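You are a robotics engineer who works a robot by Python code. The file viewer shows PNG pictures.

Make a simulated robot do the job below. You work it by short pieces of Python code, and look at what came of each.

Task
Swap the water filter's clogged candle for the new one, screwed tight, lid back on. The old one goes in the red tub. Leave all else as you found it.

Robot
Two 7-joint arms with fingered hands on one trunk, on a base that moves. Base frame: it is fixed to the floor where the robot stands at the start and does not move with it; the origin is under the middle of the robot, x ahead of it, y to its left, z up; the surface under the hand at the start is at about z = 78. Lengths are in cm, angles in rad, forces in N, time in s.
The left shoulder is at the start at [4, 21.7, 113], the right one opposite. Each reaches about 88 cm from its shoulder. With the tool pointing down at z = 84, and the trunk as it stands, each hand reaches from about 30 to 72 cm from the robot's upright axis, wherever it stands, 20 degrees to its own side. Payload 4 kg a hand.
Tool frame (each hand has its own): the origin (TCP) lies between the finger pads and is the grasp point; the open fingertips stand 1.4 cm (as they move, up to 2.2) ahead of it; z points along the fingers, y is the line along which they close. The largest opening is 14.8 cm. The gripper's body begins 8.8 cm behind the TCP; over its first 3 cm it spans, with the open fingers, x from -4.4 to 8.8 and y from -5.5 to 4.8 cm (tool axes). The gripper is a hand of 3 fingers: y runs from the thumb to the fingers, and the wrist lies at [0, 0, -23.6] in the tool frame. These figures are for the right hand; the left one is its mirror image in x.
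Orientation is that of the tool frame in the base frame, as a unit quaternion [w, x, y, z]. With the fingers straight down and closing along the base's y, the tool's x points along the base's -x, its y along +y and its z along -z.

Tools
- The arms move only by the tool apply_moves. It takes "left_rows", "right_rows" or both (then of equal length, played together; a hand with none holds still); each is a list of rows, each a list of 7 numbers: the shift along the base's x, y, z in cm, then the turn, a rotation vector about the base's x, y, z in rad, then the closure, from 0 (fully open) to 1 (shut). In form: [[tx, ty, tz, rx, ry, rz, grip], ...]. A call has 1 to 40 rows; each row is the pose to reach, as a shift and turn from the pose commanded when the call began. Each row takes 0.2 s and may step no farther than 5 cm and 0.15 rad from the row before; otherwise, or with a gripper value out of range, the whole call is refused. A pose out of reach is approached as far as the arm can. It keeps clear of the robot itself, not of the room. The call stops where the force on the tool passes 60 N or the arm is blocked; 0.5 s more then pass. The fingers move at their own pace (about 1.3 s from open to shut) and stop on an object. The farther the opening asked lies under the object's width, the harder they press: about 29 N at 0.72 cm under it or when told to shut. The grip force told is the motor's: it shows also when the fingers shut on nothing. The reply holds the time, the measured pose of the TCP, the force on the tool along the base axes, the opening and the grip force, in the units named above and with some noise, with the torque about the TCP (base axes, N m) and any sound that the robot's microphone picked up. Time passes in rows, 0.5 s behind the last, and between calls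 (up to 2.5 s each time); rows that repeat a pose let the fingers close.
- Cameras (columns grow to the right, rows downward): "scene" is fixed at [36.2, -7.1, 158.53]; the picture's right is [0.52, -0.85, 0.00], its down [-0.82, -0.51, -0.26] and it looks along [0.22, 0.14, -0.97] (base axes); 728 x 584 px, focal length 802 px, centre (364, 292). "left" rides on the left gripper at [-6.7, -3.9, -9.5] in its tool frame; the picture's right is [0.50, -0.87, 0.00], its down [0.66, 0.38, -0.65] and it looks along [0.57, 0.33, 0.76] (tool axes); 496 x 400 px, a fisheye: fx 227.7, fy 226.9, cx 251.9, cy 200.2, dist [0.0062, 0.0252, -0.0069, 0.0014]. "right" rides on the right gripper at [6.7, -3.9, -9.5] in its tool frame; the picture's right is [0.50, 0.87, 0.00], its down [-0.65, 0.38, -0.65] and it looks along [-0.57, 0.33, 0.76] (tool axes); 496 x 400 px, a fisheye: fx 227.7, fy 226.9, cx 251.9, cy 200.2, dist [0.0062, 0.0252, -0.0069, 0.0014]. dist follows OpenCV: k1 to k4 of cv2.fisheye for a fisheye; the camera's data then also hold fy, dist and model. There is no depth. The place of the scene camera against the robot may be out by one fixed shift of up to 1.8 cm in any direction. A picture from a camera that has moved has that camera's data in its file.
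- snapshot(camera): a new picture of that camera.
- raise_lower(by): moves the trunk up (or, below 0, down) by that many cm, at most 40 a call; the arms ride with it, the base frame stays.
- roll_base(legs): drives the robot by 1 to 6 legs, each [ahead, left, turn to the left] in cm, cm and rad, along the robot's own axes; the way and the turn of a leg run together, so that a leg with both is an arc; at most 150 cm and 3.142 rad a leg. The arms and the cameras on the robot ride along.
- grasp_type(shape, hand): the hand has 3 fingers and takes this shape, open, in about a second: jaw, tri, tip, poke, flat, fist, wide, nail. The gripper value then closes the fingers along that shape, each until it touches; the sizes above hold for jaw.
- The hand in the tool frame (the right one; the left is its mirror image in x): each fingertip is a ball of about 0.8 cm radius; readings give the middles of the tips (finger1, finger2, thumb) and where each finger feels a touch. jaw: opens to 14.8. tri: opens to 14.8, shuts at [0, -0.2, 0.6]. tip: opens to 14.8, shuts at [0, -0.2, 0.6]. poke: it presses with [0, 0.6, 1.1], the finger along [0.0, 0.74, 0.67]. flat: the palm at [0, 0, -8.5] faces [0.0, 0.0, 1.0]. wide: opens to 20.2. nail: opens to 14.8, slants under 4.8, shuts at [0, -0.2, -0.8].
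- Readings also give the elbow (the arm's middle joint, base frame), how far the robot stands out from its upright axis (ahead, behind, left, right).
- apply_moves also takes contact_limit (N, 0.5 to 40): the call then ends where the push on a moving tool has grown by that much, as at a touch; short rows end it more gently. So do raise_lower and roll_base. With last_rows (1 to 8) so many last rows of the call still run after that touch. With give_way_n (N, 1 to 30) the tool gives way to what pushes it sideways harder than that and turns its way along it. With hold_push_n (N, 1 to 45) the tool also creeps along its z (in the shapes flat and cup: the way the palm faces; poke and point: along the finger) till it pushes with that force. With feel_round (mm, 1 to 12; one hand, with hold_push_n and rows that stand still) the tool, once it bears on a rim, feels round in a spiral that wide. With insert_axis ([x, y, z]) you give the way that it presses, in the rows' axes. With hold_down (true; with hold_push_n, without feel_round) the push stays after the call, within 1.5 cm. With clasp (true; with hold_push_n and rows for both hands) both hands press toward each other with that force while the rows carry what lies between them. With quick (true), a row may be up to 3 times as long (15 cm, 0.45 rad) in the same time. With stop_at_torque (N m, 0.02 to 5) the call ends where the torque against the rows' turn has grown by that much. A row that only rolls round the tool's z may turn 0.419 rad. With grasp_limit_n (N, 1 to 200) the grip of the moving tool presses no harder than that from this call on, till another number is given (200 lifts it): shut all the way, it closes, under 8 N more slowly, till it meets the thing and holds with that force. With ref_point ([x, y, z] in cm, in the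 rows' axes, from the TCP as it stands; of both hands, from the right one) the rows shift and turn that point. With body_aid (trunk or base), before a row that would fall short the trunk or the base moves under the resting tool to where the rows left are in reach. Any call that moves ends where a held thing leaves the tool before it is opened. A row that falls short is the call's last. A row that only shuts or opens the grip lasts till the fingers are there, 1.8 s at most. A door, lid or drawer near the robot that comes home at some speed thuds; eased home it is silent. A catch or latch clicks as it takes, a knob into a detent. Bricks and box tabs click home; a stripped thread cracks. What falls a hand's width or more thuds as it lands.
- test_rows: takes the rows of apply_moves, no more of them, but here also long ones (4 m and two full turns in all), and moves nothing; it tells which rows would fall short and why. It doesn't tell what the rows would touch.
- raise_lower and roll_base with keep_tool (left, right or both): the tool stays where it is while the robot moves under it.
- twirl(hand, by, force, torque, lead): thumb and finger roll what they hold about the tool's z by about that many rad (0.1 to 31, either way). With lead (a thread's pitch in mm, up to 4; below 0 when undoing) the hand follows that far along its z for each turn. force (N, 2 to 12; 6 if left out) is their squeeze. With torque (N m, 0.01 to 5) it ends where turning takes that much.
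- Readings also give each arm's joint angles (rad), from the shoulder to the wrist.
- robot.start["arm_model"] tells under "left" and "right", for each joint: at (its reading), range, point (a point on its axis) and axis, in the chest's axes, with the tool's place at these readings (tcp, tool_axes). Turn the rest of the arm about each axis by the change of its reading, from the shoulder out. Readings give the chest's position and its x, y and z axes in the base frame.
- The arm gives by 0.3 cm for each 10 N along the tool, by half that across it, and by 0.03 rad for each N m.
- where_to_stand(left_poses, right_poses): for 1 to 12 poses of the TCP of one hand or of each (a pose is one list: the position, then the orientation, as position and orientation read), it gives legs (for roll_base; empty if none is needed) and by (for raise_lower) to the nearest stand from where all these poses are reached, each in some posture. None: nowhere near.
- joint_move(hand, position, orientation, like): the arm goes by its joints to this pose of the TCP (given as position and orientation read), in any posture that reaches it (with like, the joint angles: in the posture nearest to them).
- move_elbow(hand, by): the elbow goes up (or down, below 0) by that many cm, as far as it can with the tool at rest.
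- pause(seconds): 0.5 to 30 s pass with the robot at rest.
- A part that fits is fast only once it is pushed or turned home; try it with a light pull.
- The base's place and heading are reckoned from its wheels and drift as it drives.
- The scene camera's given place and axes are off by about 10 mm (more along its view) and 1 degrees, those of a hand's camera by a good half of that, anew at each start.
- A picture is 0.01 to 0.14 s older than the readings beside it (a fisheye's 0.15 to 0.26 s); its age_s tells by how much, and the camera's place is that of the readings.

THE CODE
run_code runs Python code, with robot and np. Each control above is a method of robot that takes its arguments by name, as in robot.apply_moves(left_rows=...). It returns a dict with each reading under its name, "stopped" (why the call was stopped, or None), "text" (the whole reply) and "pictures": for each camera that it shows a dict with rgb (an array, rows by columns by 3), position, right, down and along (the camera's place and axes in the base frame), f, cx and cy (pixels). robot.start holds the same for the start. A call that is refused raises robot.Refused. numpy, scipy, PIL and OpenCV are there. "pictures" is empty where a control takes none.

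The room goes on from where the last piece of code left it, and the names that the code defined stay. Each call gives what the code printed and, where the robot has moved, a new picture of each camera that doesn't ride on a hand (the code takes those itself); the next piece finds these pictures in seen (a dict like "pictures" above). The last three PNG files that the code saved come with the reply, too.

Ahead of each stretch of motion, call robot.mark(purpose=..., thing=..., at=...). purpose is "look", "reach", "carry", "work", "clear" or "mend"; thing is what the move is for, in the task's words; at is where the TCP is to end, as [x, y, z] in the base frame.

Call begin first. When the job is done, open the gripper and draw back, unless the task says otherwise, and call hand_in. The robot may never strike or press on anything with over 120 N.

Request:
begin()

```text
The code runs in /workdir/runs/start0.
time_s: 0.0
left_position: [40.92, 19.38, 105.05]
left_orientation: [-0.001, 0.001, 1.0, 0.0]
left_ft_force: [-0.1, -0.5, 0.1]
left_torque: [0.0, 0.01, 0.0]
left_width: 14.8
left_gripper_force: 0.0
left_shape: jaw
left_fingertips: [[-7.11, 4.15, 0.58], [7.07, 4.15, 0.55], [-0.04, -8.21, 0.6]]
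left_joint angles: [1.878, 0.766, -1.429, 2.032, -2.005, 2.229, -1.045]
left_elbow: [30.96, 44.84, 121.97]
right_position: [42.08, -16.34, 103.07]
right_orientation: [-0.001, 0.0, 1.0, 0.0]
right_ft_force: [0.1, 0.3, -0.3]
right_torque: [0.02, 0.0, -0.02]
right_width: 14.79
right_gripper_force: 0.1
right_shape: jaw
right_fingertips: [[7.11, 4.12, 0.53], [-7.11, 4.06, 0.55], [-0.08, -8.13, 0.58]]
right_joint angles: [1.744, 0.67, -1.325, 2.002, -2.142, 2.309, 2.107]
right_elbow: [33.87, -41.98, 118.79]
trunk travel left (down, up): [-30.0, 20.6]
robot x, y, heading: [0.0, -0.15, -0.002]
stands out: [50.4, 27.6, 51.6, 49.0]
chest position: [0.44, 0.03, 112.93]
chest axes: [[1.0, 0.0, -0.0044], [0.0, 1.0, -0.0001], [0.0044, 0.0001, 1.0]]
at 0 s; pictures: scene
```

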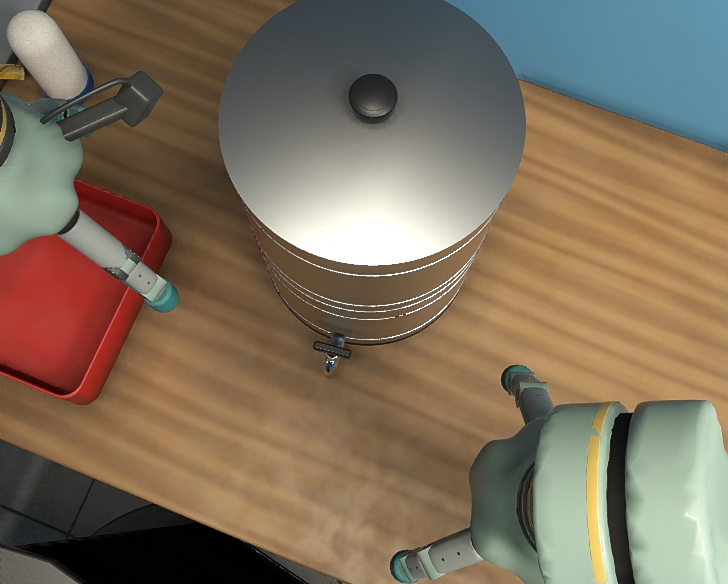

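```python
import json, pickle
from PIL import Image
print({k:(v if k not in ('pictures',) else None) for k,v in robot.start.items()})
def snap(c, name=None, scale=1):
    r = robot.snapshot(camera=c)
    p = r['pictures'][c]
    if name:
        im = Image.fromarray(p['rgb'])
        if scale!=1: im = im.resize((int(im.width*scale), int(im.height*scale)), Image.LANCZOS)
        im.save(name)
    return p
S0 = snap('scene','scene0.png',2)
L0 = snap('left','left0.png',2)
R0 = snap('right','right0.png',2)
for p in (S0,L0,R0):
    print({k:v for k,v in p.items() if k!='rgb'})
```

```text
{'stopped': None, 'text': 'time_s: 0.0\nleft_position: [40.92, 19.38, 105.05]\nleft_orientation: [-0.001, 0.001, 1.0, 0.0]\nleft_ft_force: [-0.1, -0.5, 0.1]\nleft_torque: [0.0, 0.01, 0.0]\nleft_width: 14.8\nleft_gripper_force: 0.0\nleft_shape: jaw\nleft_fingertips: [[-7.11, 4.15, 0.58], [7.07, 4.15, 0.55], [-0.04, -8.21, 0.6]]\nleft_joint angles: [1.878, 0.766, -1.429, 2.032, -2.005, 2.229, -1.045]\nleft_elbow: [30.96, 44.84, 121.97]\nright_position: [42.08, -16.34, 103.07]\nright_orientation: [-0.001, 0.0, 1.0, 0.0]\nright_ft_force: [0.1, 0.3, -0.3]\nright_torque: [0.02, 0.0, -0.02]\nright_width: 14.79\nright_gripper_force: 0.1\nright_shape: jaw\nright_fingertips: [[7.11, 4.12, 0.53], [-7.11, 4.06, 0.55], [-0.08, -8.13, 0.58]]\nright_joint angles: [1.744, 0.67, -1.325, 2.002, -2.142, 2.309, 2.107]\nright_elbow: [33.87, -41.98, 118.79]\ntrunk travel left (down, up): [-30.0, 20.6]\nrobot x, y, heading: [0.0, -0.15, -0.002]\nstands out: [50.4, 27.6, 51.6, 49.0]\nchest position: [0.44, 0.03, 112.93]\nchest axes: [[1.0, 0.0, -0.0044], [0.0, 1.0, -0.0001], [0.0044, 0.0001, 1.0]]', 'time_s': 0.0, 'left_position': [40.92, 19.38, 105.05], 'left_orientation': [-0.001, 0.001, 1.0, 0.0], 'left_ft_force':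 [-0.1, -0.5, 0.1], 'left_torque': [0.0, 0.01, 0.0], 'left_width': 14.8, 'left_gripper_force': 0.0, 'left_shape': 'jaw', 'left_fingertips': [[-7.11, 4.15, 0.58], [7.07, 4.15, 0.55], [-0.04, -8.21, 0.6]], 'left_joint angles': [1.878, 0.766, -1.429, 2.032, -2.005, 2.229, -1.045], 'left_elbow': [30.96, 44.84, 121.97], 'right_position': [42.08, -16.34, 103.07], 'right_orientation': [-0.001, 0.0, 1.0, 0.0], 'right_ft_force': [0.1, 0.3, -0.3], 'right_torque': [0.02, 0.0, -0.02], 'right_width': 14.79, 'right_gripper_force': 0.1, 'right_shape': 'jaw', 'right_fingertips': [[7.11, 4.12, 0.53], [-7.11, 4.06, 0.55], [-0.08, -8.13, 0.58]], 'right_joint angles': [1.744, 0.67, -1.325, 2.002, -2.142, 2.309, 2.107], 'right_elbow': [33.87, -41.98, 118.79], 'trunk travel left (down, up)': [-30.0, 20.6], 'robot x, y, heading': [0.0, -0.15, -0.002], 'stands out': [50.4, 27.6, 51.6, 49.0], 'chest position': [0.44, 0.03, 112.93], 'chest axes': [[1.0, 0.0, -0.0044], [0.0, 1.0, -0.0001], [0.0044, 0.0001, 1.0]], 'pictures': None, 'arm_model': {'left': {'at': [1.87832, 0.7662, -1.4296, 2.03139, -2.00521, 2.22861, -1.04528], 'range': [[-1.15192, 2.96706], [-0.40143, 2.56563], [-2.56563, 2.56563], [0.03491, 2.51327], [-2.86234, 2.86234], [-2.86234, 2.86234], [-3.00197, 3.00197]], 'point': [[3.51, 14.63, 0.1], [3.51, 21.64, 0.1], [11.02, 29.24, 2.53], [30.39, 44.82, 9.22], [35.2, 37.31, 12.14], [39.77, 19.42, 16.11], [39.81, 19.42, 10.61]], 'axis': [[0.0, -1.0, -0.0001], [-0.3069, -0.0001, 0.9517], [-0.6858, -0.6933, -0.2212], [0.3967, -0.1012, -0.9124], [-0.2418, 0.9473, -0.2103], [0.4301, 0.7495, 0.5033], [-0.0075, 0.0002, 1.0]], 'slides': [False, False, False, False, False, False, False], 'tcp': [39.95, 19.41, -7.45], 'tool_axes': [[-1.0, -0.0007, -0.0076], [-0.0007, 1.0, -0.0002], [0.0075, -0.0002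, -1.0]]}, 'right': {'at': [1.74393, 0.67108, -1.32488, 2.00259, -2.14204, 2.30959, 2.10731], 'range': [[-1.15192, 2.96706], [-0.40143, 2.56563], [-2.56563, 2.56563], [0.03491, 2.51327], [-2.86234, 2.86234], [-2.86234, 2.86234], [-3.00197, 3.00197]], 'point': [[3.51, -14.66, 0.1], [3.51, -21.67, 0.1], [11.95, -28.48, 1.61], [33.32, -42.1, 6.18], [37.69, -34.39, 9.28], [41.04, -16.45, 14.13], [41.08, -16.45, 8.63]], 'axis': [[0.0, -1.0, -0.0001], [0.1766, 0.0001, -0.9843], [0.7709, -0.6218, 0.1382], [-0.3203, -0.1908, 0.9279], [0.1774, 0.9501, 0.2566], [-0.4392, 0.7443, -0.5031], [0.0075, 0.0005, -1.0]], 'slides': [False, False, False, False, False, False, False], 'tcp': [41.22, -16.44, -9.44], 'tool_axes': [[-1.0, -0.0004, -0.0075], [-0.0004, 1.0, 0.0005], [0.0075, 0.0005, -1.0]]}}}
{'position': array([ 36.2 ,  -7.1 , 158.53]), 'right': array([ 0.5231, -0.8523,  0.    ]), 'down': array([-0.8234, -0.5054, -0.2583]), 'along': array([ 0.2201,  0.1351, -0.9661]), 'f': 802.3, 'cx': 364.0, 'cy': 292.0, 'age_s': 0.028}
{'position': array([ 47.57,  15.61, 114.45]), 'right': array([-0.5002, -0.8659,  0.0014]), 'down': array([-0.6542,  0.379 ,  0.6545]), 'along': array([-0.5674,  0.3265, -0.756 ]), 'f': 227.7, 'cx': 251.9, 'cy': 200.2, 'fy': 226.9, 'dist': array([ 0.0062,  0.0252, -0.0069,  0.0014]), 'model': 'fisheye', 'age_s': 0.187}
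{'position': array([ 35.36, -20.17, 112.46]), 'right': array([-0.5018,  0.8649,  0.0022]), 'down': array([0.6567, 0.3793, 0.6518]), 'along': array([ 0.563 ,  0.3285, -0.7584]), 'f': 227.7, 'cx': 251.9, 'cy': 200.2, 'fy': 226.9, 'dist': array([ 0.0062,  0.0252, -0.0069,  0.0014]), 'model': 'fisheye', 'age_s': 0.223}
at 0 s; pictures: scene0.png, left0.png, right0.png
```

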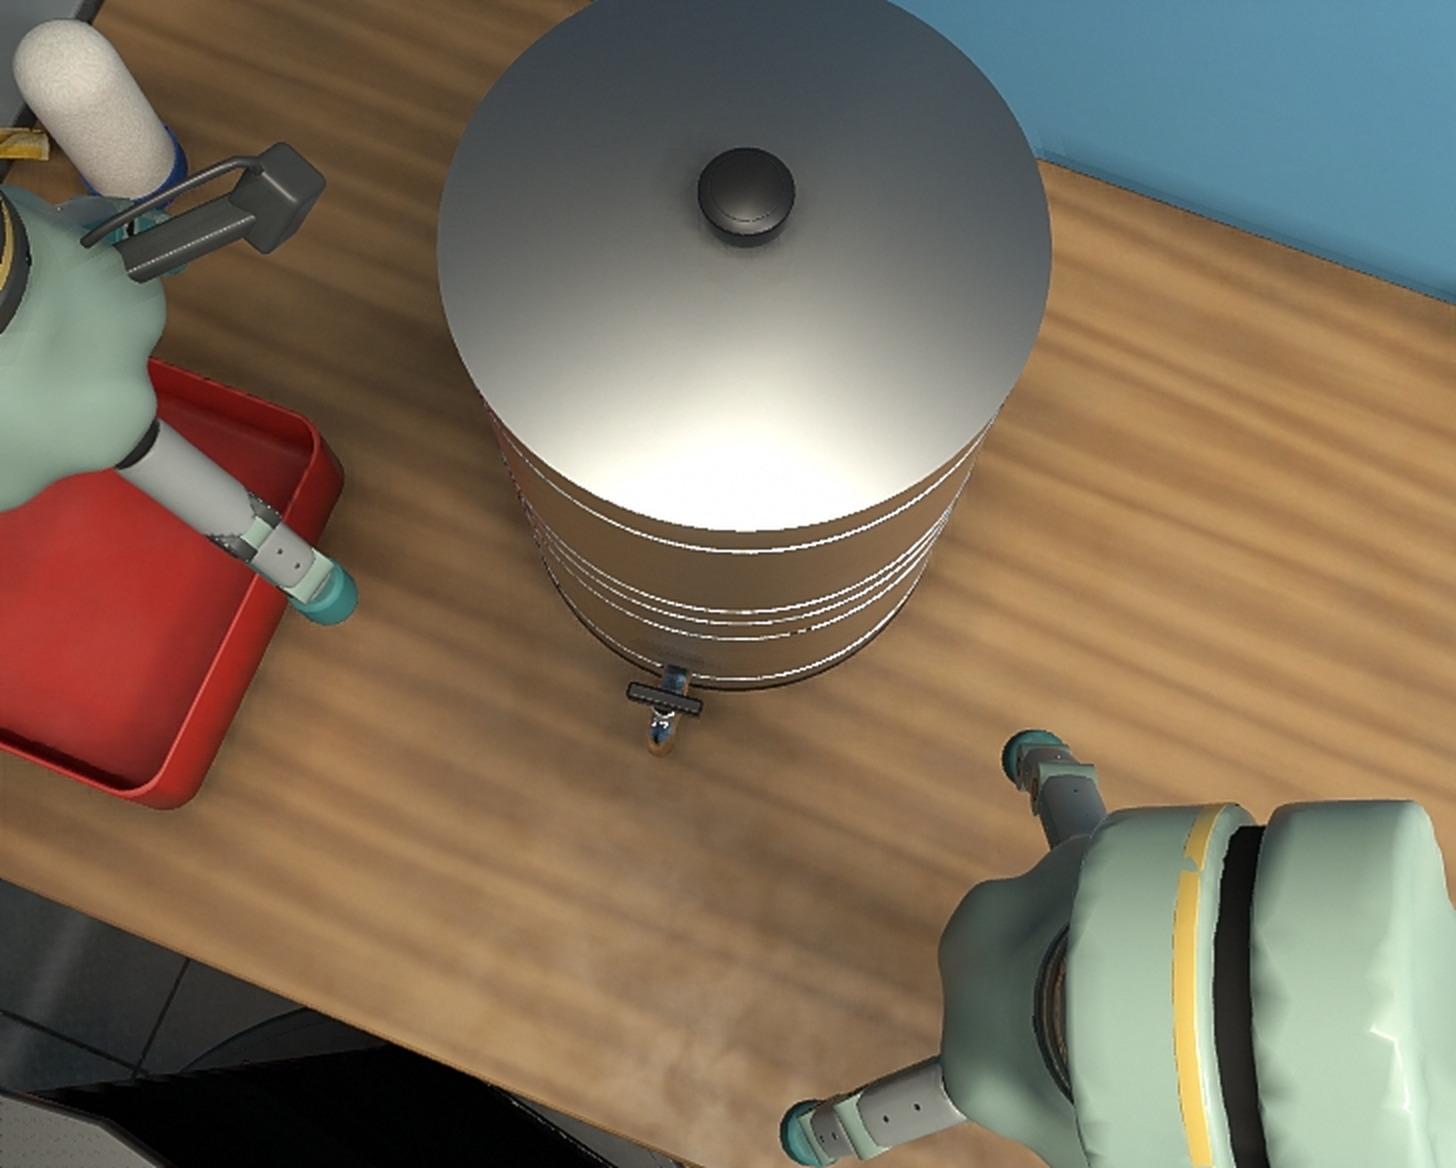

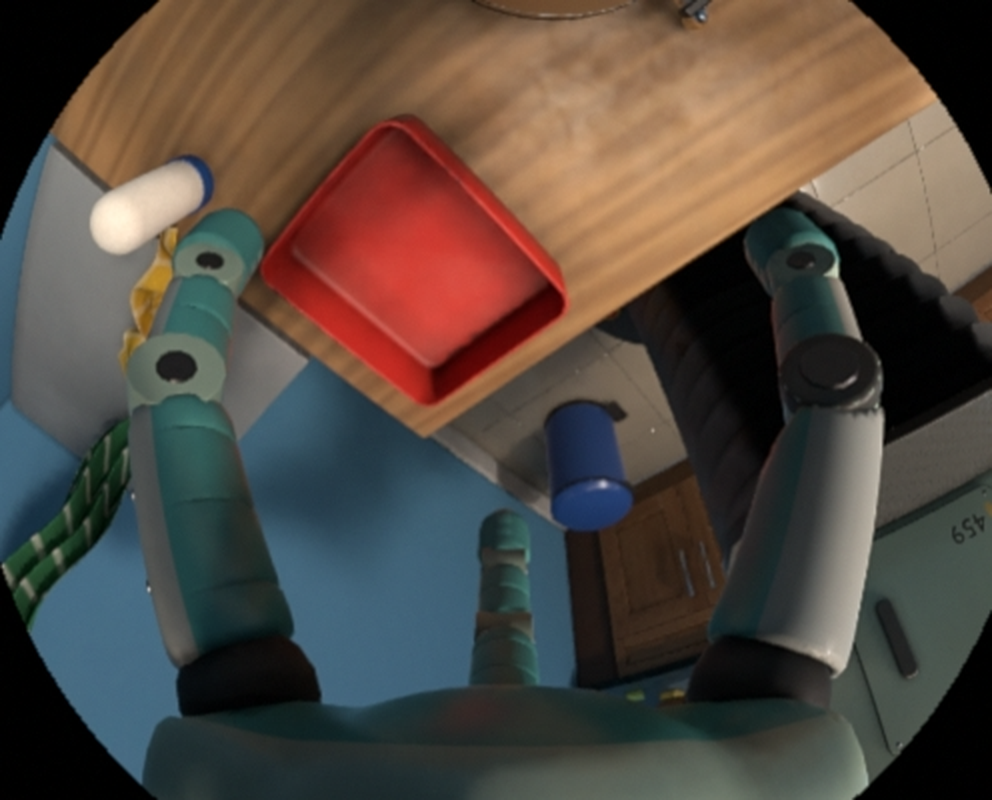

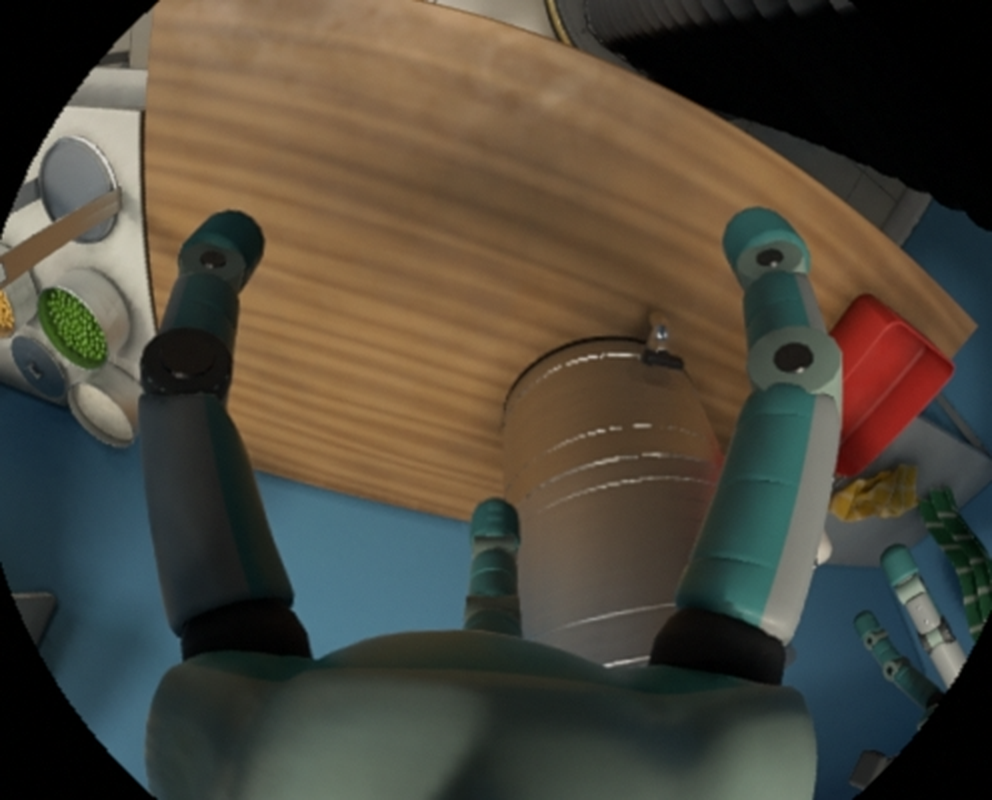

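```python
import cv2
from scipy.spatial.transform import Rotation as Rot
from scipy.optimize import least_squares
np.set_printoptions(precision=2, suppress=True, linewidth=160)
def ray(p,u,v):
    if p.get('model')=='fisheye':
        K=np.array([[p['f'],0,p['cx']],[0,p['fy'],p['cy']],[0,0,1.]])
        xd=(u-p['cx'])/p['f']; yd=(v-p['cy'])/p['fy']
        td=np.hypot(xd,yd); th=td; k=p['dist']
        for _ in range(20):
            th=td/(1+k[0]*th**2+k[1]*th**4+k[2]*th**6+k[3]*th**8)
        s=np.sin(th)/max(td,1e-9)
        d=p['right']*xd*s+p['down']*yd*s+p['along']*np.cos(th)
    else:
        d=p['right']*(u-p['cx'])/p['f']+p['down']*(v-p['cy'])/p['f']+p['along']
    return np.array(p['position'],float), d/np.linalg.norm(d)
def onz(p,u,v,z):
    o,d=ray(p,u,v); return o+d*(z-o[2])/d[2]
def proj(p,X):
    X=np.atleast_2d(np.array(X,float))-p['position']
    x=X@p['right']; y=X@p['down']; z=X@p['along']
    if p.get('model')=='fisheye':
        r=np.hypot(x,y); th=np.arctan2(r,z); k=p['dist']
        td=th*(1+k[0]*th**2+k[1]*th**4+k[2]*th**6+k[3]*th**8)
        return np.stack([p['cx']+p['f']*td*x/np.maximum(r,1e-9), p['cy']+p['fy']*td*y/np.maximum(r,1e-9)],1)
    return np.stack([p['cx']+p['f']*x/z,p['cy']+p['f']*y/z],1)
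def tri(obs):
    A=np.zeros((3,3)); b=np.zeros(3)
    for p,u,v in obs:
        o,d=ray(p,u,v); M=np.eye(3)-np.outer(d,d); A+=M; b+=M@o
    X=np.linalg.solve(A,b)
    res=[np.linalg.norm(np.cross(X-ray(p,u,v)[0],ray(p,u,v)[1])) for p,u,v in obs]
    return X,res
def crop(p,box,s,name,pts=None):
    im=Image.fromarray(p['rgb']).crop(box); im=im.resize((im.width*s,im.height*s),Image.BICUBIC)
    if pts is not None:
        from PIL import ImageDraw
        d=ImageDraw.Draw(im)
        for q in pts:
            x=(q[0]+0.5-box[0])*s; y=(q[1]+0.5-box[1])*s
            d.ellipse([x-1.5,y-1.5,x+1.5,y+1.5],fill=(255,0,255))
    im.save(name)
def fitcirc(P):
    P=np.array(P)[:,:2]
    A=np.c_[2*P,np.ones(len(P))]; s=np.linalg.lstsq(A,(P**2).sum(1),rcond=None)[0]
    r=np.sqrt(s[2]+s[0]**2+s[1]**2); return s[:2],r,np.linalg.norm(P-s[:2],axis=1)-r
base=[(546,570),(575,620),(620,660),(740,688),(800,680),(860,650),(905,605)]
print(fitcirc([onz(S0,u/2,v/2,78) for u,v in base]))
lid=[(438,250),(475,385),(600,495),(745,531),(900,495),(1005,400),(1051,250),(1010,105),(890,0),(595,0),(480,110)]
for z in (100,105,108,110,112,115):
    print(z,fitcirc([onz(S0,u/2,v/2,z) for u,v in lid]))
print('tap',tri([(S0,665/2,698/2),(R0,662/2,358/2)]))
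print('tapspout',tri([(S0,660/2,745/2),(R0,658/2,322/2),(L0,695/2,20/2)]))
print('tub corner',tri([(S0,165/2,800/2),(L0,567/2,295/2)]),tri([(S0,312/2,425/2),(L0,400/2,122/2)]))
print('candle top',tri([(S0,62/2,68/2),(L0,118/2,225/2)]))
print('table edges',onz(S0,0,440,78),onz(S0,350,583,78),onz(S0,520,78,78),onz(S0,727,152,78),onz(L0,425/2,437/2,78),onz(L0,52/2,135/2,78),onz(R0,978/2,325/2,78),onz(R0,150/2,0,78),onz(R0,150/2,300/2,78))
crop(S0,(0,0,200,200),5,'a.png'); crop(L0,(20,50,170,200),6,'b.png'); crop(S0,(310,50,440,160),7,'c.png')
```

```text
(array([59.18,  6.62]), np.float64(10.859510332459456), array([-0.08,  0.05,  0.11, -0.12, -0.01,  0.01,  0.03]))
100 (array([62.25,  8.07]), np.float64(12.351301213585648), array([-0.04,  0.03, -0.04,  0.05,  0.09, -0.03, -0.11, -0.  ,  0.04,  0.13, -0.12]))
105 (array([60.02,  6.78]), np.float64(11.296175533286076), array([-0.04,  0.03, -0.04,  0.05,  0.09, -0.02, -0.1 , -0.  ,  0.03,  0.12, -0.11]))
108 (array([58.69,  6.  ]), np.float64(10.66310012510639), array([-0.04,  0.03, -0.04,  0.04,  0.08, -0.02, -0.1 , -0.  ,  0.03,  0.11, -0.1 ]))
110 (array([57.8 ,  5.48]), np.float64(10.241049852986555), array([-0.04,  0.03, -0.04,  0.04,  0.08, -0.02, -0.1 , -0.  ,  0.03,  0.11, -0.1 ]))
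112 (array([56.91,  4.96]), np.float64(9.818999580866711), array([-0.03,  0.03, -0.03,  0.04,  0.07, -0.02, -0.09, -0.  ,  0.03,  0.1 , -0.09]))
115 (array([55.57,  4.18]), np.float64(9.185924172687141), array([-0.03,  0.03, -0.03,  0.04,  0.07, -0.02, -0.09, -0.  ,  0.03,  0.09, -0.09]))
tap (array([47.51,  3.34, 80.62]), [np.float64(0.1505884211103308), np.float64(0.1505884211103365)])
tapspout (array([45.4 ,  1.7 , 79.54]), [np.float64(0.7888826227507092), np.float64(0.46663946228089137), np.float64(0.42095587000059226)])
tub corner (array([30.86, 19.89, 83.48]), [np.float64(0.49081455689832043), np.float64(0.49081455689832304)]) (array([47.85, 20.61, 93.9 ]), [np.float64(0.3116277124326022), np.float64(0.3116277124325812)])
candle top (array([59.23, 49.95, 81.17]), [np.float64(0.41920962986271654), np.float64(0.4192096298627165)])
table edges [22.77 26.94 78.  ] [29.54 -9.63 78.  ] [84.8   2.25 78.  ] [ 88.7  -21.29  78.  ] [19.92 42.01 78.  ] [72.41 52.44 78.  ] [19.52 40.92 78.  ] [ 39.55 -48.75  78.  ] [ 67.25 -43.2   78.  ]
at 0 s; pictures: a.png, b.png, c.png
```

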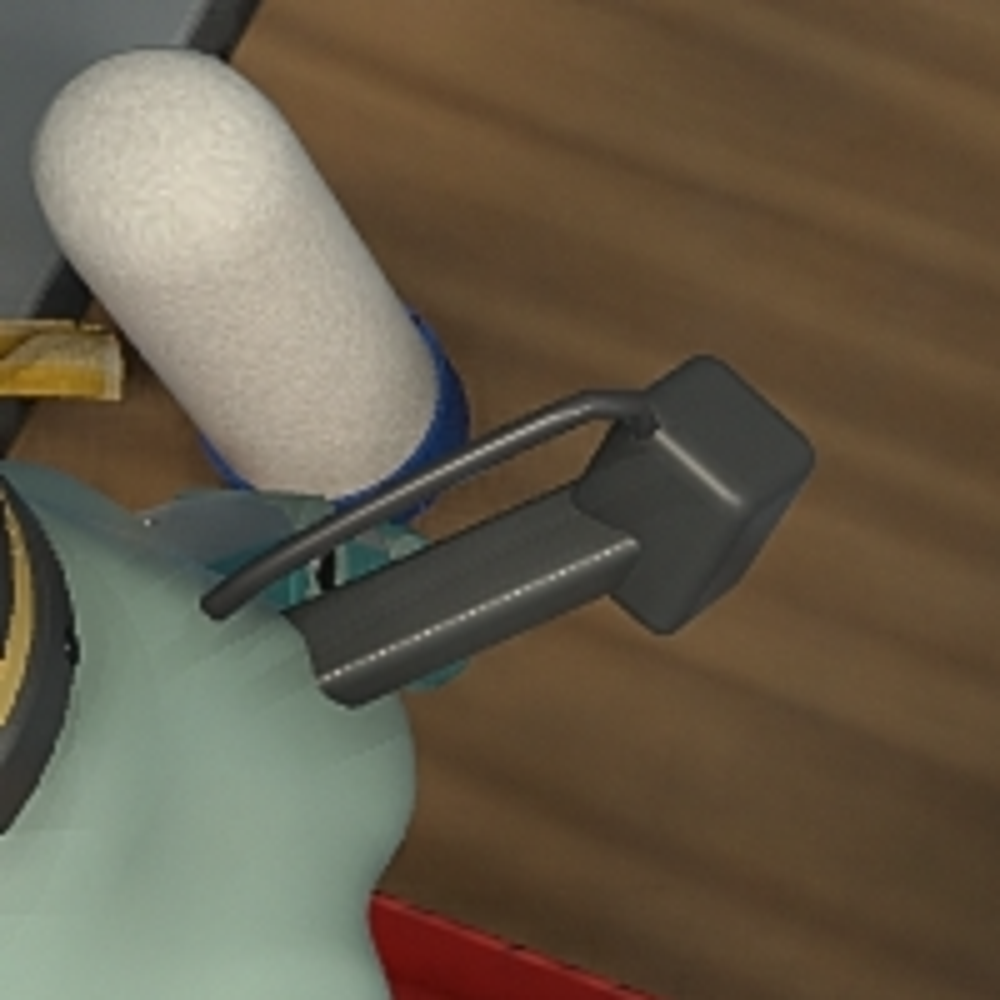

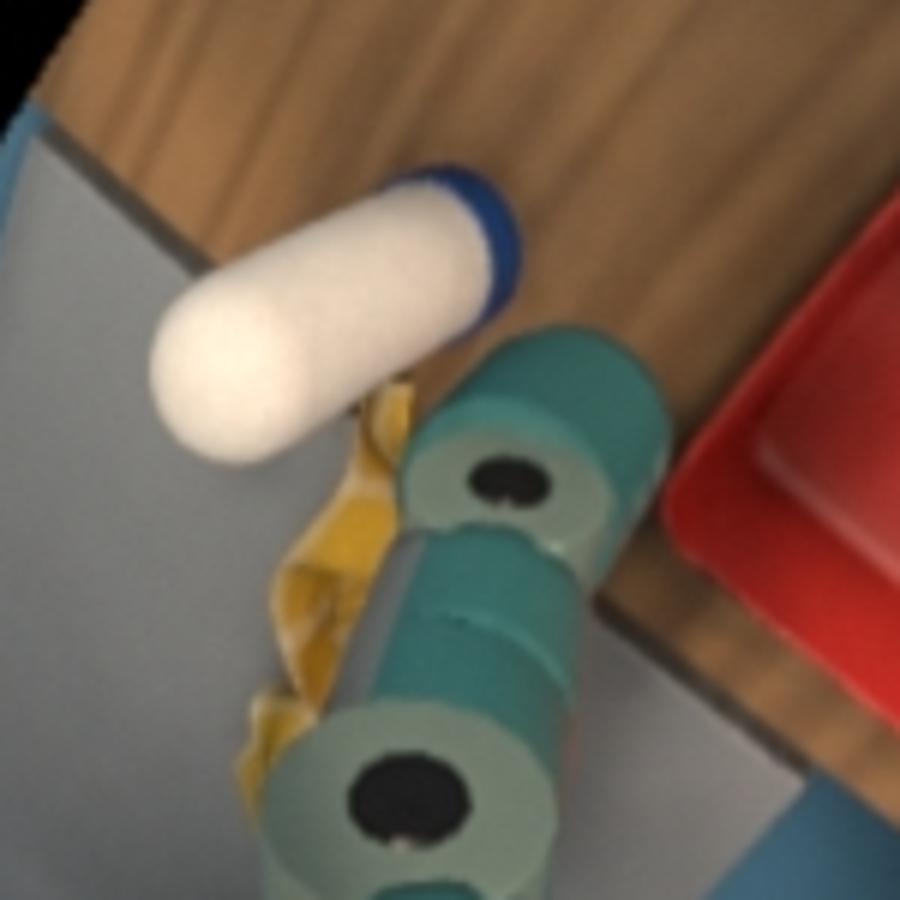

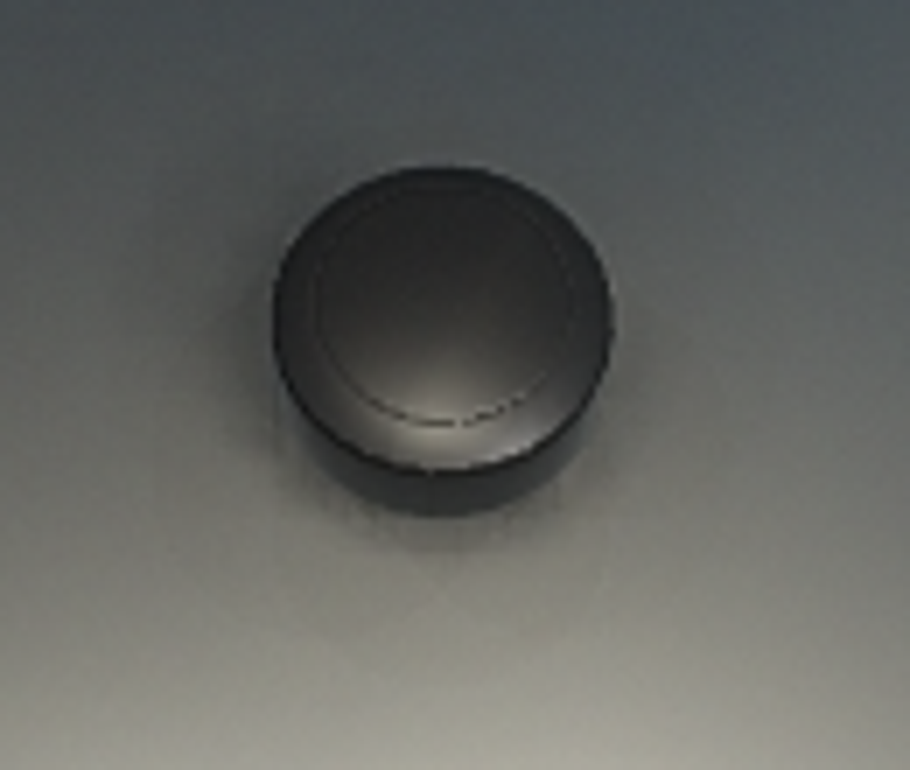

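```python
def ray_axis(p,u,v,c):
    o,d=ray(p,u,v); t=((np.array(c)-o[:2])@d[:2])/(d[:2]@d[:2]); return o+t*d,t
X,t=ray_axis(S0,372.8,95,(59.3,6.5)); print('knob',X,t, 24.3/802.3*((X-S0['position'])@S0['along']))
bs=[(415/5,312/5),(450/5,365/5),(468/5,420/5),(460/5,460/5),(410/5,520/5),(205/5,440/5),(235/5,485/5)]
for z in (78,79): print('candle base scene',fitcirc([onz(S0,u,v,z) for u,v in bs]))
bl=[(385,188),(440,165),(490,183),(520,245),(510,295),(470,332)]
for z in (78,79): print('candle base left',fitcirc([onz(L0,20+u/6,50+v/6,z) for u,v in bl]))
for c in [(55,37),(54,36)]:
    X,t=ray_axis(S0,150/5,160/5,c); print(X,t,23/802.3*t)
    X,t=ray_axis(L0,20+232/6,50+378/6,c); print(X,t,14/227.7*t)
for z in (82,83,84,85):
    print(z,[onz(L0,u/2,v/2,z) for u,v in [(400,118),(567,295),(430,403),(262,265)]],[onz(S0,u/2,v/2,z) for u,v in [(315,420),(160,805)]])
print([onz(L0,u/2,v/2,78.3) for u,v in [(432,366),(293,248)]])
crop(R0,(230,140,496,400),4,'a.png')
```

```text
knob [ 59.35   6.41 109.71] 55.698091513413104 1.6382529998420499
candle base scene (array([57.75, 44.89]), np.float64(2.903722201503204), array([ 0.15, -0.2 , -0.05,  0.03,  0.14,  0.11, -0.19]))
candle base scene (array([57.49, 44.25]), np.float64(2.8676645558875404), array([ 0.15, -0.2 , -0.05,  0.03,  0.14,  0.11, -0.18]))
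candle base left (array([56.66, 42.87]), np.float64(2.7698761136179644), array([ 0.07, -0.13,  0.04,  0.07, -0.04, -0.01]))
candle base left (array([56.41, 42.12]), np.float64(2.693884999389182), array([ 0.07, -0.13,  0.04,  0.06, -0.04, -0.01]))
[54.45 37.23 98.7 ] 76.66731863465289 2.1978665444310312
[54.58 37.14 93.65] 30.742667660308765 1.8901947617229808
[ 53.95  36.02 100.33] 74.579476755651 2.138013168864481
[54.19 35.94 94.81] 29.031013363993527 1.7849547083702653
82 [array([48.64, 23.03, 82.  ]), array([30.38, 19.64, 82.  ]), array([26.46, 35.89, 82.  ]), array([46.13, 39.5 , 82.  ])] [array([50.01, 25.98, 82.  ]), array([30.2 , 20.95, 82.  ])]
83 [array([48.61, 22.8 , 83.  ]), array([30.91, 19.52, 83.  ]), array([27.11, 35.26, 83.  ]), array([46.18, 38.77, 83.  ])] [array([49.83, 25.54, 83.  ]), array([30.28, 20.59, 83.  ])]
84 [array([48.57, 22.57, 84.  ]), array([31.44, 19.39, 84.  ]), array([27.76, 34.64, 84.  ]), array([46.22, 38.03, 84.  ])] [array([49.65, 25.11, 84.  ]), array([30.36, 20.22, 84.  ])]
85 [array([48.54, 22.34, 85.  ]), array([31.97, 19.27, 85.  ]), array([28.41, 34.01, 85.  ]), array([46.27, 37.29, 85.  ])] [array([49.47, 24.68, 85.  ]), array([30.44, 19.85, 85.  ])]
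[array([27.95, 35.13, 78.3 ]), array([45.32, 38.42, 78.3 ])]
at 0 s; pictures: a.png
```

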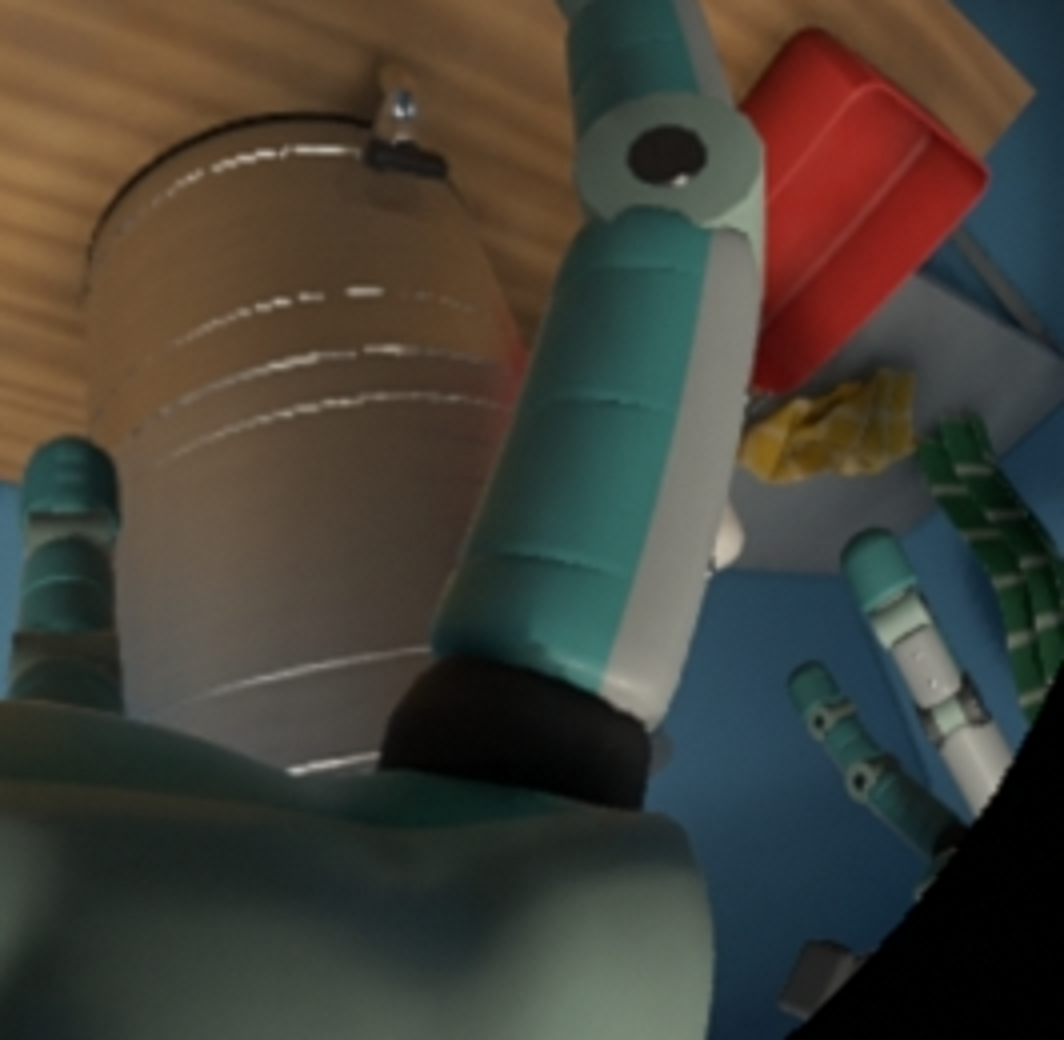

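```python
pts=[(88,255),(105,215),(150,172),(200,142),(260,120),(310,114),(360,120)]
print(fitcirc([onz(R0,230+u/4,140+v/4,78.2) for u,v in pts]))
crop(L0,(220,0,380,40),6,'b.png')
# overlay
def circ(c,r,z,n=90):
    a=np.linspace(0,2*np.pi,n,endpoint=False); return np.c_[c[0]+r*np.cos(a),c[1]+r*np.sin(a),np.full(n,z)]
crop(R0,(230,140,496,400),4,'a.png',np.r_[proj(R0,circ((58.5,5.5),10.9,78)),proj(R0,circ((58.5,5.5),11.1,106)),proj(R0,circ((58.5,5.5),1.6,109.5,12))])
crop(L0,(220,0,380,40),6,'b.png',proj(L0,circ((58.5,5.5),10.9,78)))
def rowsto(d,rv=(0,0,0),g=0,n=None):
    d=np.array(d,float); rv=np.array(rv,float)
    n=n or int(np.ceil(max(np.linalg.norm(d)/4,np.linalg.norm(rv)/0.12,1)))
    return [[*(d*i/n),*(rv*i/n),g] for i in range(1,n+1)]
for yaw in (0,0.5,-0.5,1.0):
    r=robot.test_rows(right_rows=[[0,0,12,0,0,0,0],[16.5,22,12,0,0,yaw,0],[16.5,22,6,0,0,yaw,0],[16.5,22,12,0,0,yaw,0],[16,-5,12,0,0,yaw,0],[16,-5,-22,0,0,yaw,0]])
    print(yaw,r['text'])
```

```text
(array([58.38,  5.57]), np.float64(10.919630956847234), array([-0.03,  0.09, -0.06, -0.07,  0.05,  0.07, -0.05]))
0 right hand would fall short: row 2, 3, 4 (row 2: the arm is stretched; short by 1.9 cm and 0.0 rad; another posture of the arm reaches the last pose; with body_aid the robot looks for a place from which the rows are in reach)
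right fingertips at the last pose, as now bent (base frame): [[50.9, -17.3, 80.5], [65.1, -17.3, 80.5], [58.0, -29.6, 80.5]]
0.5 right hand would fall short: row 2, 3, 4 (row 2: the arm is stretched; short by 1.9 cm and 0.035 rad; another posture of the arm reaches the last pose; with body_aid the robot looks for a place from which the rows are in reach)
right fingertips at the last pose, as now bent (base frame): [[49.8, -21.2, 80.5], [62.3, -14.4, 80.5], [61.9, -28.6, 80.5]]
-0.5 right hand would fall short: row 2, 3, 4 (row 2: the arm is stretched; short by 1.9 cm and 0.035 rad; another posture of the arm reaches the last pose; with body_aid the robot looks for a place from which the rows are in reach)
right fingertips at the last pose, as now bent (base frame): [[53.7, -14.4, 80.5], [66.2, -21.2, 80.5], [54.1, -28.6, 80.5]]
1.0 right hand would fall short: row 2, 3, 4 (row 2: the arm is stretched; short by 1.8 cm and 0.07 rad; another posture of the arm reaches the last pose; with body_aid the robot looks for a place from which the rows are in reach)
right fingertips at the last pose, as now bent (base frame): [[50.7, -25.2, 80.5], [58.4, -13.2, 80.5], [64.9, -25.8, 80.5]]
at 0 s; pictures: scene, a.png, b.png
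```

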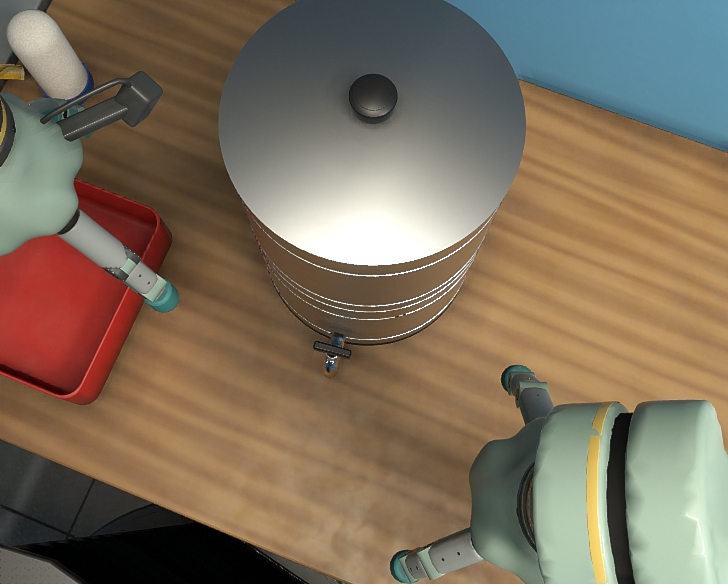

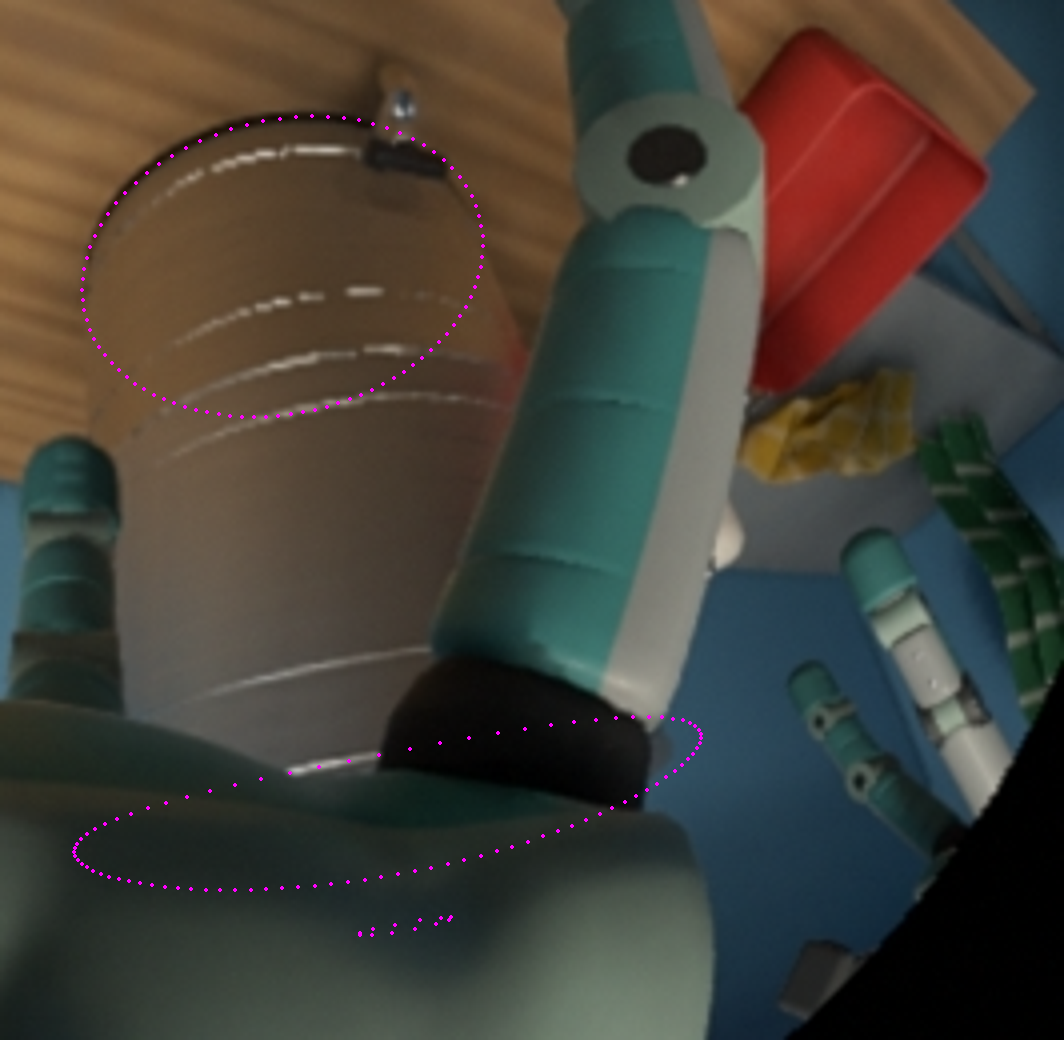

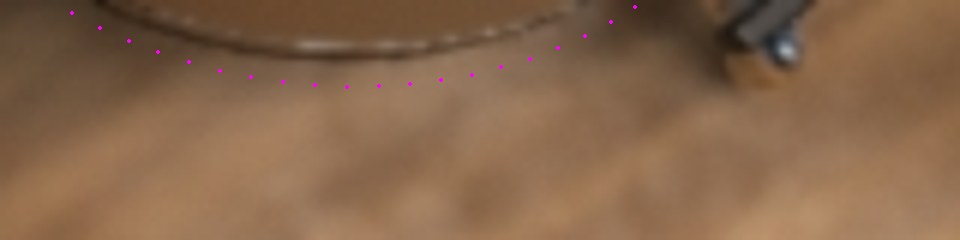

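```python
AM=robot.start['arm_model']
def qdown(yaw):
    R=Rot.from_rotvec([0,0,yaw])*Rot.from_quat([0,1,0,0]); q=R.as_quat(); return [q[3],q[0],q[1],q[2]]
def FK(hand,q,chest=np.array([0.44,0.03,112.93])):
    m=AM[hand]; R=np.eye(3); t=np.zeros(3); pts=[]
    for i in range(7):
        a=np.array(m['axis'][i]); a/=np.linalg.norm(a); p=np.array(m['point'][i])
        pts.append(R@p+t+chest)
        Ri=Rot.from_rotvec(a*(q[i]-m['at'][i])).as_matrix()
        t=R@(p-Ri@p)+t; R=R@Ri
    return R@np.array(m['tcp'])+t+chest, R@np.array(m['tool_axes']).T, np.array(pts)
def IK(hand,pos,yaw,q0,up=0,w=0.05):
    Rt=(Rot.from_rotvec([0,0,yaw])*Rot.from_quat([0,1,0,0])).as_matrix(); ch=np.array([0.44,0.03,112.93+up])
    rg=np.array(AM[hand]['range'])
    def f(q):
        p,R,_=FK(hand,q,ch); return np.r_[p-pos,30*Rot.from_matrix(R@Rt.T).as_rotvec(),w*(q-q0)[:6]]
    s=least_squares(f,np.clip(q0,rg[:,0]+1e-3,rg[:,1]-1e-3),bounds=(rg[:,0],rg[:,1]))
    return s.x,np.linalg.norm(s.fun[:6]),FK(hand,s.x,ch)[2][3]
ql=np.array(AM['left']['at']); qr=np.array(AM['right']['at'])
for up in (5,10,15,20):
    print('up',up)
    for P in [(58.6,5.3,109),(58.6,5.3,116),(56,-25,110),(56,-25,81)]:
        print(' R',P,*IK('right',np.array(P),0,qr,up))
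    for P in [(58.6,5.3,100),(58.6,5.3,122),(38,29,88),(56.5,42.5,88),(56.5,42.5,120)]:
        print(' L',P,*IK('left',np.array(P),0,ql,up))
r=robot.where_to_stand(left_poses=[[*P,*qdown(0)] for P in [(58.6,5.3,100),(58.6,5.3,122),(38,29,88),(56.5,42.5,87),(56.5,42.5,110)]],right_poses=[[*P,*qdown(0)] for P in [(58.6,5.3,109),(58.6,5.3,116),(56,-25,110),(56,-25,81)]])
print(r)
```

```text
up 5
 R (58.6, 5.3, 109) [ 1.79 -0.15 -1.47  0.69 -2.27  2.24  1.63] 0.0006796883946901693 [ 38.63 -13.24 126.38]
 R (58.6, 5.3, 116) [ 1.94 -0.34 -1.55  0.2  -2.32  2.42  1.22] 0.03001377759846915 [ 35.04  -6.58 130.27]
 R (56, -25, 110) [ 1.81  0.63 -1.48  1.34 -2.29  2.33  1.45] 0.00013526308795648083 [ 34.25 -40.73 125.81]
 R (56, -25, 81) [ 1.23  0.64 -1.41  1.37 -2.38  1.77  1.74] 0.00011342205125936759 [ 33.41 -41.06 108.13]
 L (58.6, 5.3, 100) [ 1.66  0.21 -1.55  1.16 -2.17  2.01 -1.28] 0.00022969358149042287 [ 40.16  26.19 121.45]
 L (58.6, 5.3, 122) [ 2.07 -0.01 -1.69  0.59 -2.14  2.47 -1.9 ] 0.0009757829241704926 [ 36.17  18.33 135.16]
 L (38, 29, 88) [ 1.42  1.09 -1.62  2.2  -2.28  1.77 -0.99] 0.0001066418421737971 [ 23.4   52.58 114.97]
 L (56.5, 42.5, 88) [ 1.42  0.88 -1.53  1.19 -2.18  1.77 -1.81] 0.00015251697374297772 [ 29.26  47.95 114.54]
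 L (56.5, 42.5, 120) [ 2.12  0.66 -1.86  0.76 -2.28  2.48 -2.46] 0.0005243712130813999 [ 30.5   41.75 133.35]
up 10
 R (58.6, 5.3, 109) [ 1.7  -0.11 -1.46  0.8  -2.29  2.15  1.74] 0.0005083598027823327 [ 39.57 -14.66 128.07]
 R (58.6, 5.3, 116) [ 1.83 -0.17 -1.48  0.62 -2.27  2.27  1.57] 0.000826386421149429 [ 38.06 -12.35 132.67]
 R (56, -25, 110) [ 1.7   0.66 -1.45  1.41 -2.3   2.23  1.54] 0.00010582847628931112 [ 34.36 -41.6  127.47]
 R (56, -25, 81) [ 1.14  0.6  -1.41  1.29 -2.39  1.67  1.75] 0.0001396505404385672 [ 33.09 -39.91 110.37]
 L (58.6, 5.3, 100) [ 1.57  0.21 -1.56  1.18 -2.2   1.93 -1.23] 0.00021809630804582318 [ 40.29  26.41 123.21]
 L (58.6, 5.3, 122) [ 1.97  0.09 -1.61  0.83 -2.12  2.32 -1.65] 0.0004910019712740658 [ 37.65  21.91 137.42]
 L (38, 29, 88) [ 1.31  1.06 -1.66  2.15 -2.35  1.65 -0.95] 0.00012423931808023595 [ 23.57  52.15 117.62]
 L (56.5, 42.5, 88) [ 1.32  0.85 -1.51  1.13 -2.16  1.66 -1.79] 0.0001727024728182573 [ 29.48  47.23 116.88]
 L (56.5, 42.5, 120) [ 2.02  0.75 -1.76  0.94 -2.26  2.37 -2.27] 0.0003263237624651362 [ 29.96  44.51 135.06]
up 15
 R (58.6, 5.3, 109) [ 1.61 -0.09 -1.46  0.86 -2.31  2.07  1.82] 0.00044121245152409623 [ 40.02 -15.38 129.75]
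 R (58.6, 5.3, 116) [ 1.74 -0.12 -1.46  0.76 -2.28  2.18  1.7 ] 0.0005577324697467799 [ 39.26 -14.2  134.4 ]
 R (56, -25, 110) [ 1.59  0.67 -1.43  1.45 -2.31  2.14  1.61] 8.903461305674618e-05 [ 34.33 -42.1  129.26]
 R (56, -25, 81) [ 1.06  0.55 -1.4   1.17 -2.39  1.56  1.73] 0.00018059539451938198 [ 32.77 -38.26 112.66]
 L (58.6, 5.3, 100) [ 1.48  0.21 -1.57  1.16 -2.23  1.85 -1.2 ] 0.0002207951156641866 [ 40.18  26.27 125.01]
 L (58.6, 5.3, 122) [ 1.88  0.14 -1.58  0.98 -2.12  2.22 -1.5 ] 0.00034599217336451035 [ 38.76  23.94 139.27]
 L (38, 29, 88) [ 1.2   1.03 -1.69  2.08 -2.41  1.54 -0.91] 0.00014007968652958712 [ 23.78  51.47 120.16]
 L (56.5, 42.5, 88) [ 1.23  0.81 -1.49  1.05 -2.15  1.56 -1.79] 0.00020993481432346605 [ 29.83  46.04 119.12]
 L (56.5, 42.5, 120) [ 1.91  0.82 -1.69  1.06 -2.25  2.26 -2.14] 0.0002371458295132263 [ 29.64  46.27 136.84]
up 20
 R (58.6, 5.3, 109) [ 1.52 -0.08 -1.47  0.87 -2.33  1.98  1.87] 0.0004228695376310264 [ 40.06 -15.58 131.48]
 R (58.6, 5.3, 116) [ 1.64 -0.1  -1.46  0.84 -2.3   2.1   1.79] 0.0004607774782786445 [ 39.89 -15.16 136.07]
 R (56, -25, 110) [ 1.49  0.68 -1.42  1.46 -2.33  2.05  1.66] 8.327610935635479e-05 [ 34.17 -42.28 131.2 ]
 R (56, -25, 81) [ 0.99  0.48 -1.38  1.   -2.38  1.45  1.69] 0.0002548113330194538 [ 32.5  -35.92 115.03]
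 L (58.6, 5.3, 100) [ 1.4   0.19 -1.57  1.12 -2.25  1.77 -1.18] 0.00023869075300263099 [ 39.84  25.75 126.87]
 L (58.6, 5.3, 122) [ 1.79  0.18 -1.56  1.08 -2.14  2.13 -1.39] 0.00027611275539377283 [ 39.54  25.22 141.02]
 L (38, 29, 88) [ 1.1   0.99 -1.7   1.98 -2.45  1.44 -0.89] 0.00015432324300934 [ 23.98  50.52 122.56]
 L (56.5, 42.5, 88) [ 1.13  0.74 -1.46  0.91 -2.13  1.46 -1.81] 0.0002810297854764049 [ 30.34  44.19 121.23]
 L (56.5, 42.5, 120) [ 1.8   0.86 -1.63  1.14 -2.23  2.15 -2.03] 0.00018677994778901956 [ 29.41  47.4  138.79]
{'stopped': None, 'text': 'legs: [[0.0, 7.5, 0.0]]\nby: 20.0', 'legs': [[0.0, 7.5, 0.0]], 'by': 20.0, 'pictures': {}}
at 0 s; pictures: scene
```

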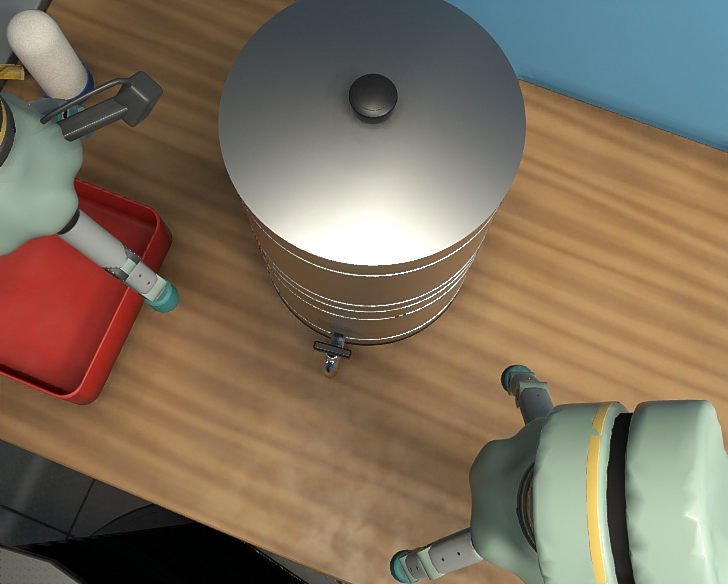

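```python
for P in [(58.6,5.3,100),(58.6,5.3,122),(38,29,88),(56.5,42.5,87),(56.5,42.5,110)]:
    print('L',P,robot.where_to_stand(left_poses=[[*P,*qdown(0)]])['text'].replace('\n',' '))
for P in [(58.6,5.3,109),(58.6,5.3,113),(58.6,5.3,116),(56,-25,110),(56,-25,81)]:
    print('R',P,robot.where_to_stand(right_poses=[[*P,*qdown(0)]])['text'].replace('\n',' '))
```

```text
L (58.6, 5.3, 100) legs: [[0.0, 0.0, -0.262]] by: 10.0
L (58.6, 5.3, 122) legs: [[0.0, 0.0, -0.524]] by: 10.0
L (38, 29, 88) legs: [] by: 0.0
L (56.5, 42.5, 87) legs: [[0.0, 0.0, -0.262]] by: 0.0
L (56.5, 42.5, 110) legs: [[0.0, 0.0, -0.262]] by: 20.0
R (58.6, 5.3, 109) legs: [[0.0, 0.0, 0.524]] by: 10.0
R (58.6, 5.3, 113) legs: [[0.0, 0.0, 0.524]] by: 10.0
R (58.6, 5.3, 116) legs: [[0.0, 0.0, 0.524]] by: 10.0
R (56, -25, 110) legs: [[0.0, 0.0, 0.262]] by: 0.0
R (56, -25, 81) legs: [] by: -10.0
at 0 s; pictures: scene
```

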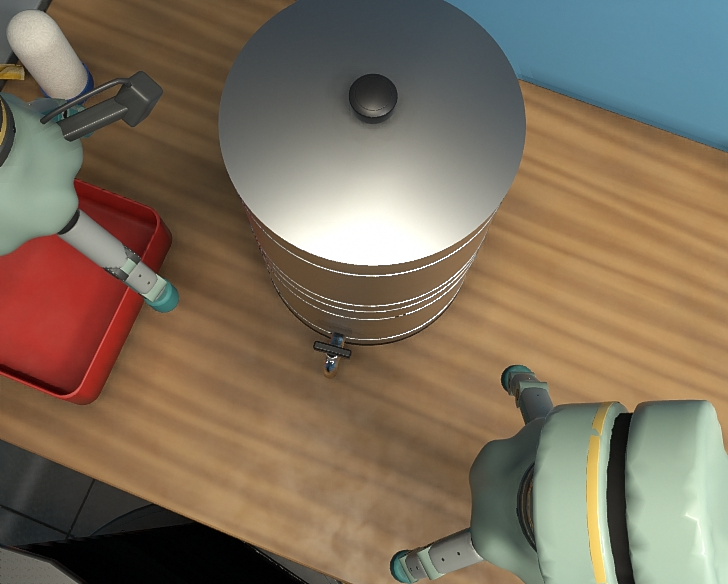

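```python
up=14
pl=np.array([40.92,19.38,105.05+up]); pr=np.array([42.08,-16.34,103.07+up])
def T(p0,lst): return [[*(np.array(P[:3])-p0),0,0,P[3],0] for P in lst]
print(robot.test_rows(right_rows=T(pr,[(58.6,5.3,116,0),(58.6,5.3,108,0),(58.6,5.3,114,0),(56,-25,114,0),(56,-25,81,0)]))['text'])
for y in (-1.5,-1,0,1,2,3,4):
    print(y,robot.test_rows(left_rows=T(pl,[(58.6,5.3,116,y/2),(58.6,5.3,100,y)]))['text'].split('\n')[0])
print(robot.test_rows(left_rows=T(pl,[(58.6,5.3,116,0),(58.6,5.3,100,0),(58.6,5.3,122,0),(38,29,110,0),(38,29,88,0),(56.5,42.5,100,0),(56.5,42.5,87,0),(56.5,42.5,110,0)]))['text'])
```

```text
every row is in reach
right fingertips at the last pose, as now bent (base frame): [[48.8, -21.0, 66.5], [63.0, -21.0, 66.4], [55.9, -33.3, 66.4]]
-1.5 every row is in reach
-1 every row is in reach
0 every row is in reach
1 every row is in reach
2 every row is in reach
3 every row is in reach
4 every row is in reach
every row is in reach
left fingertips at the last pose, as now bent (base frame): [[63.4, 46.7, 95.5], [49.2, 46.6, 95.5], [56.3, 34.3, 95.5]]
at 0 s; pictures: scene
```

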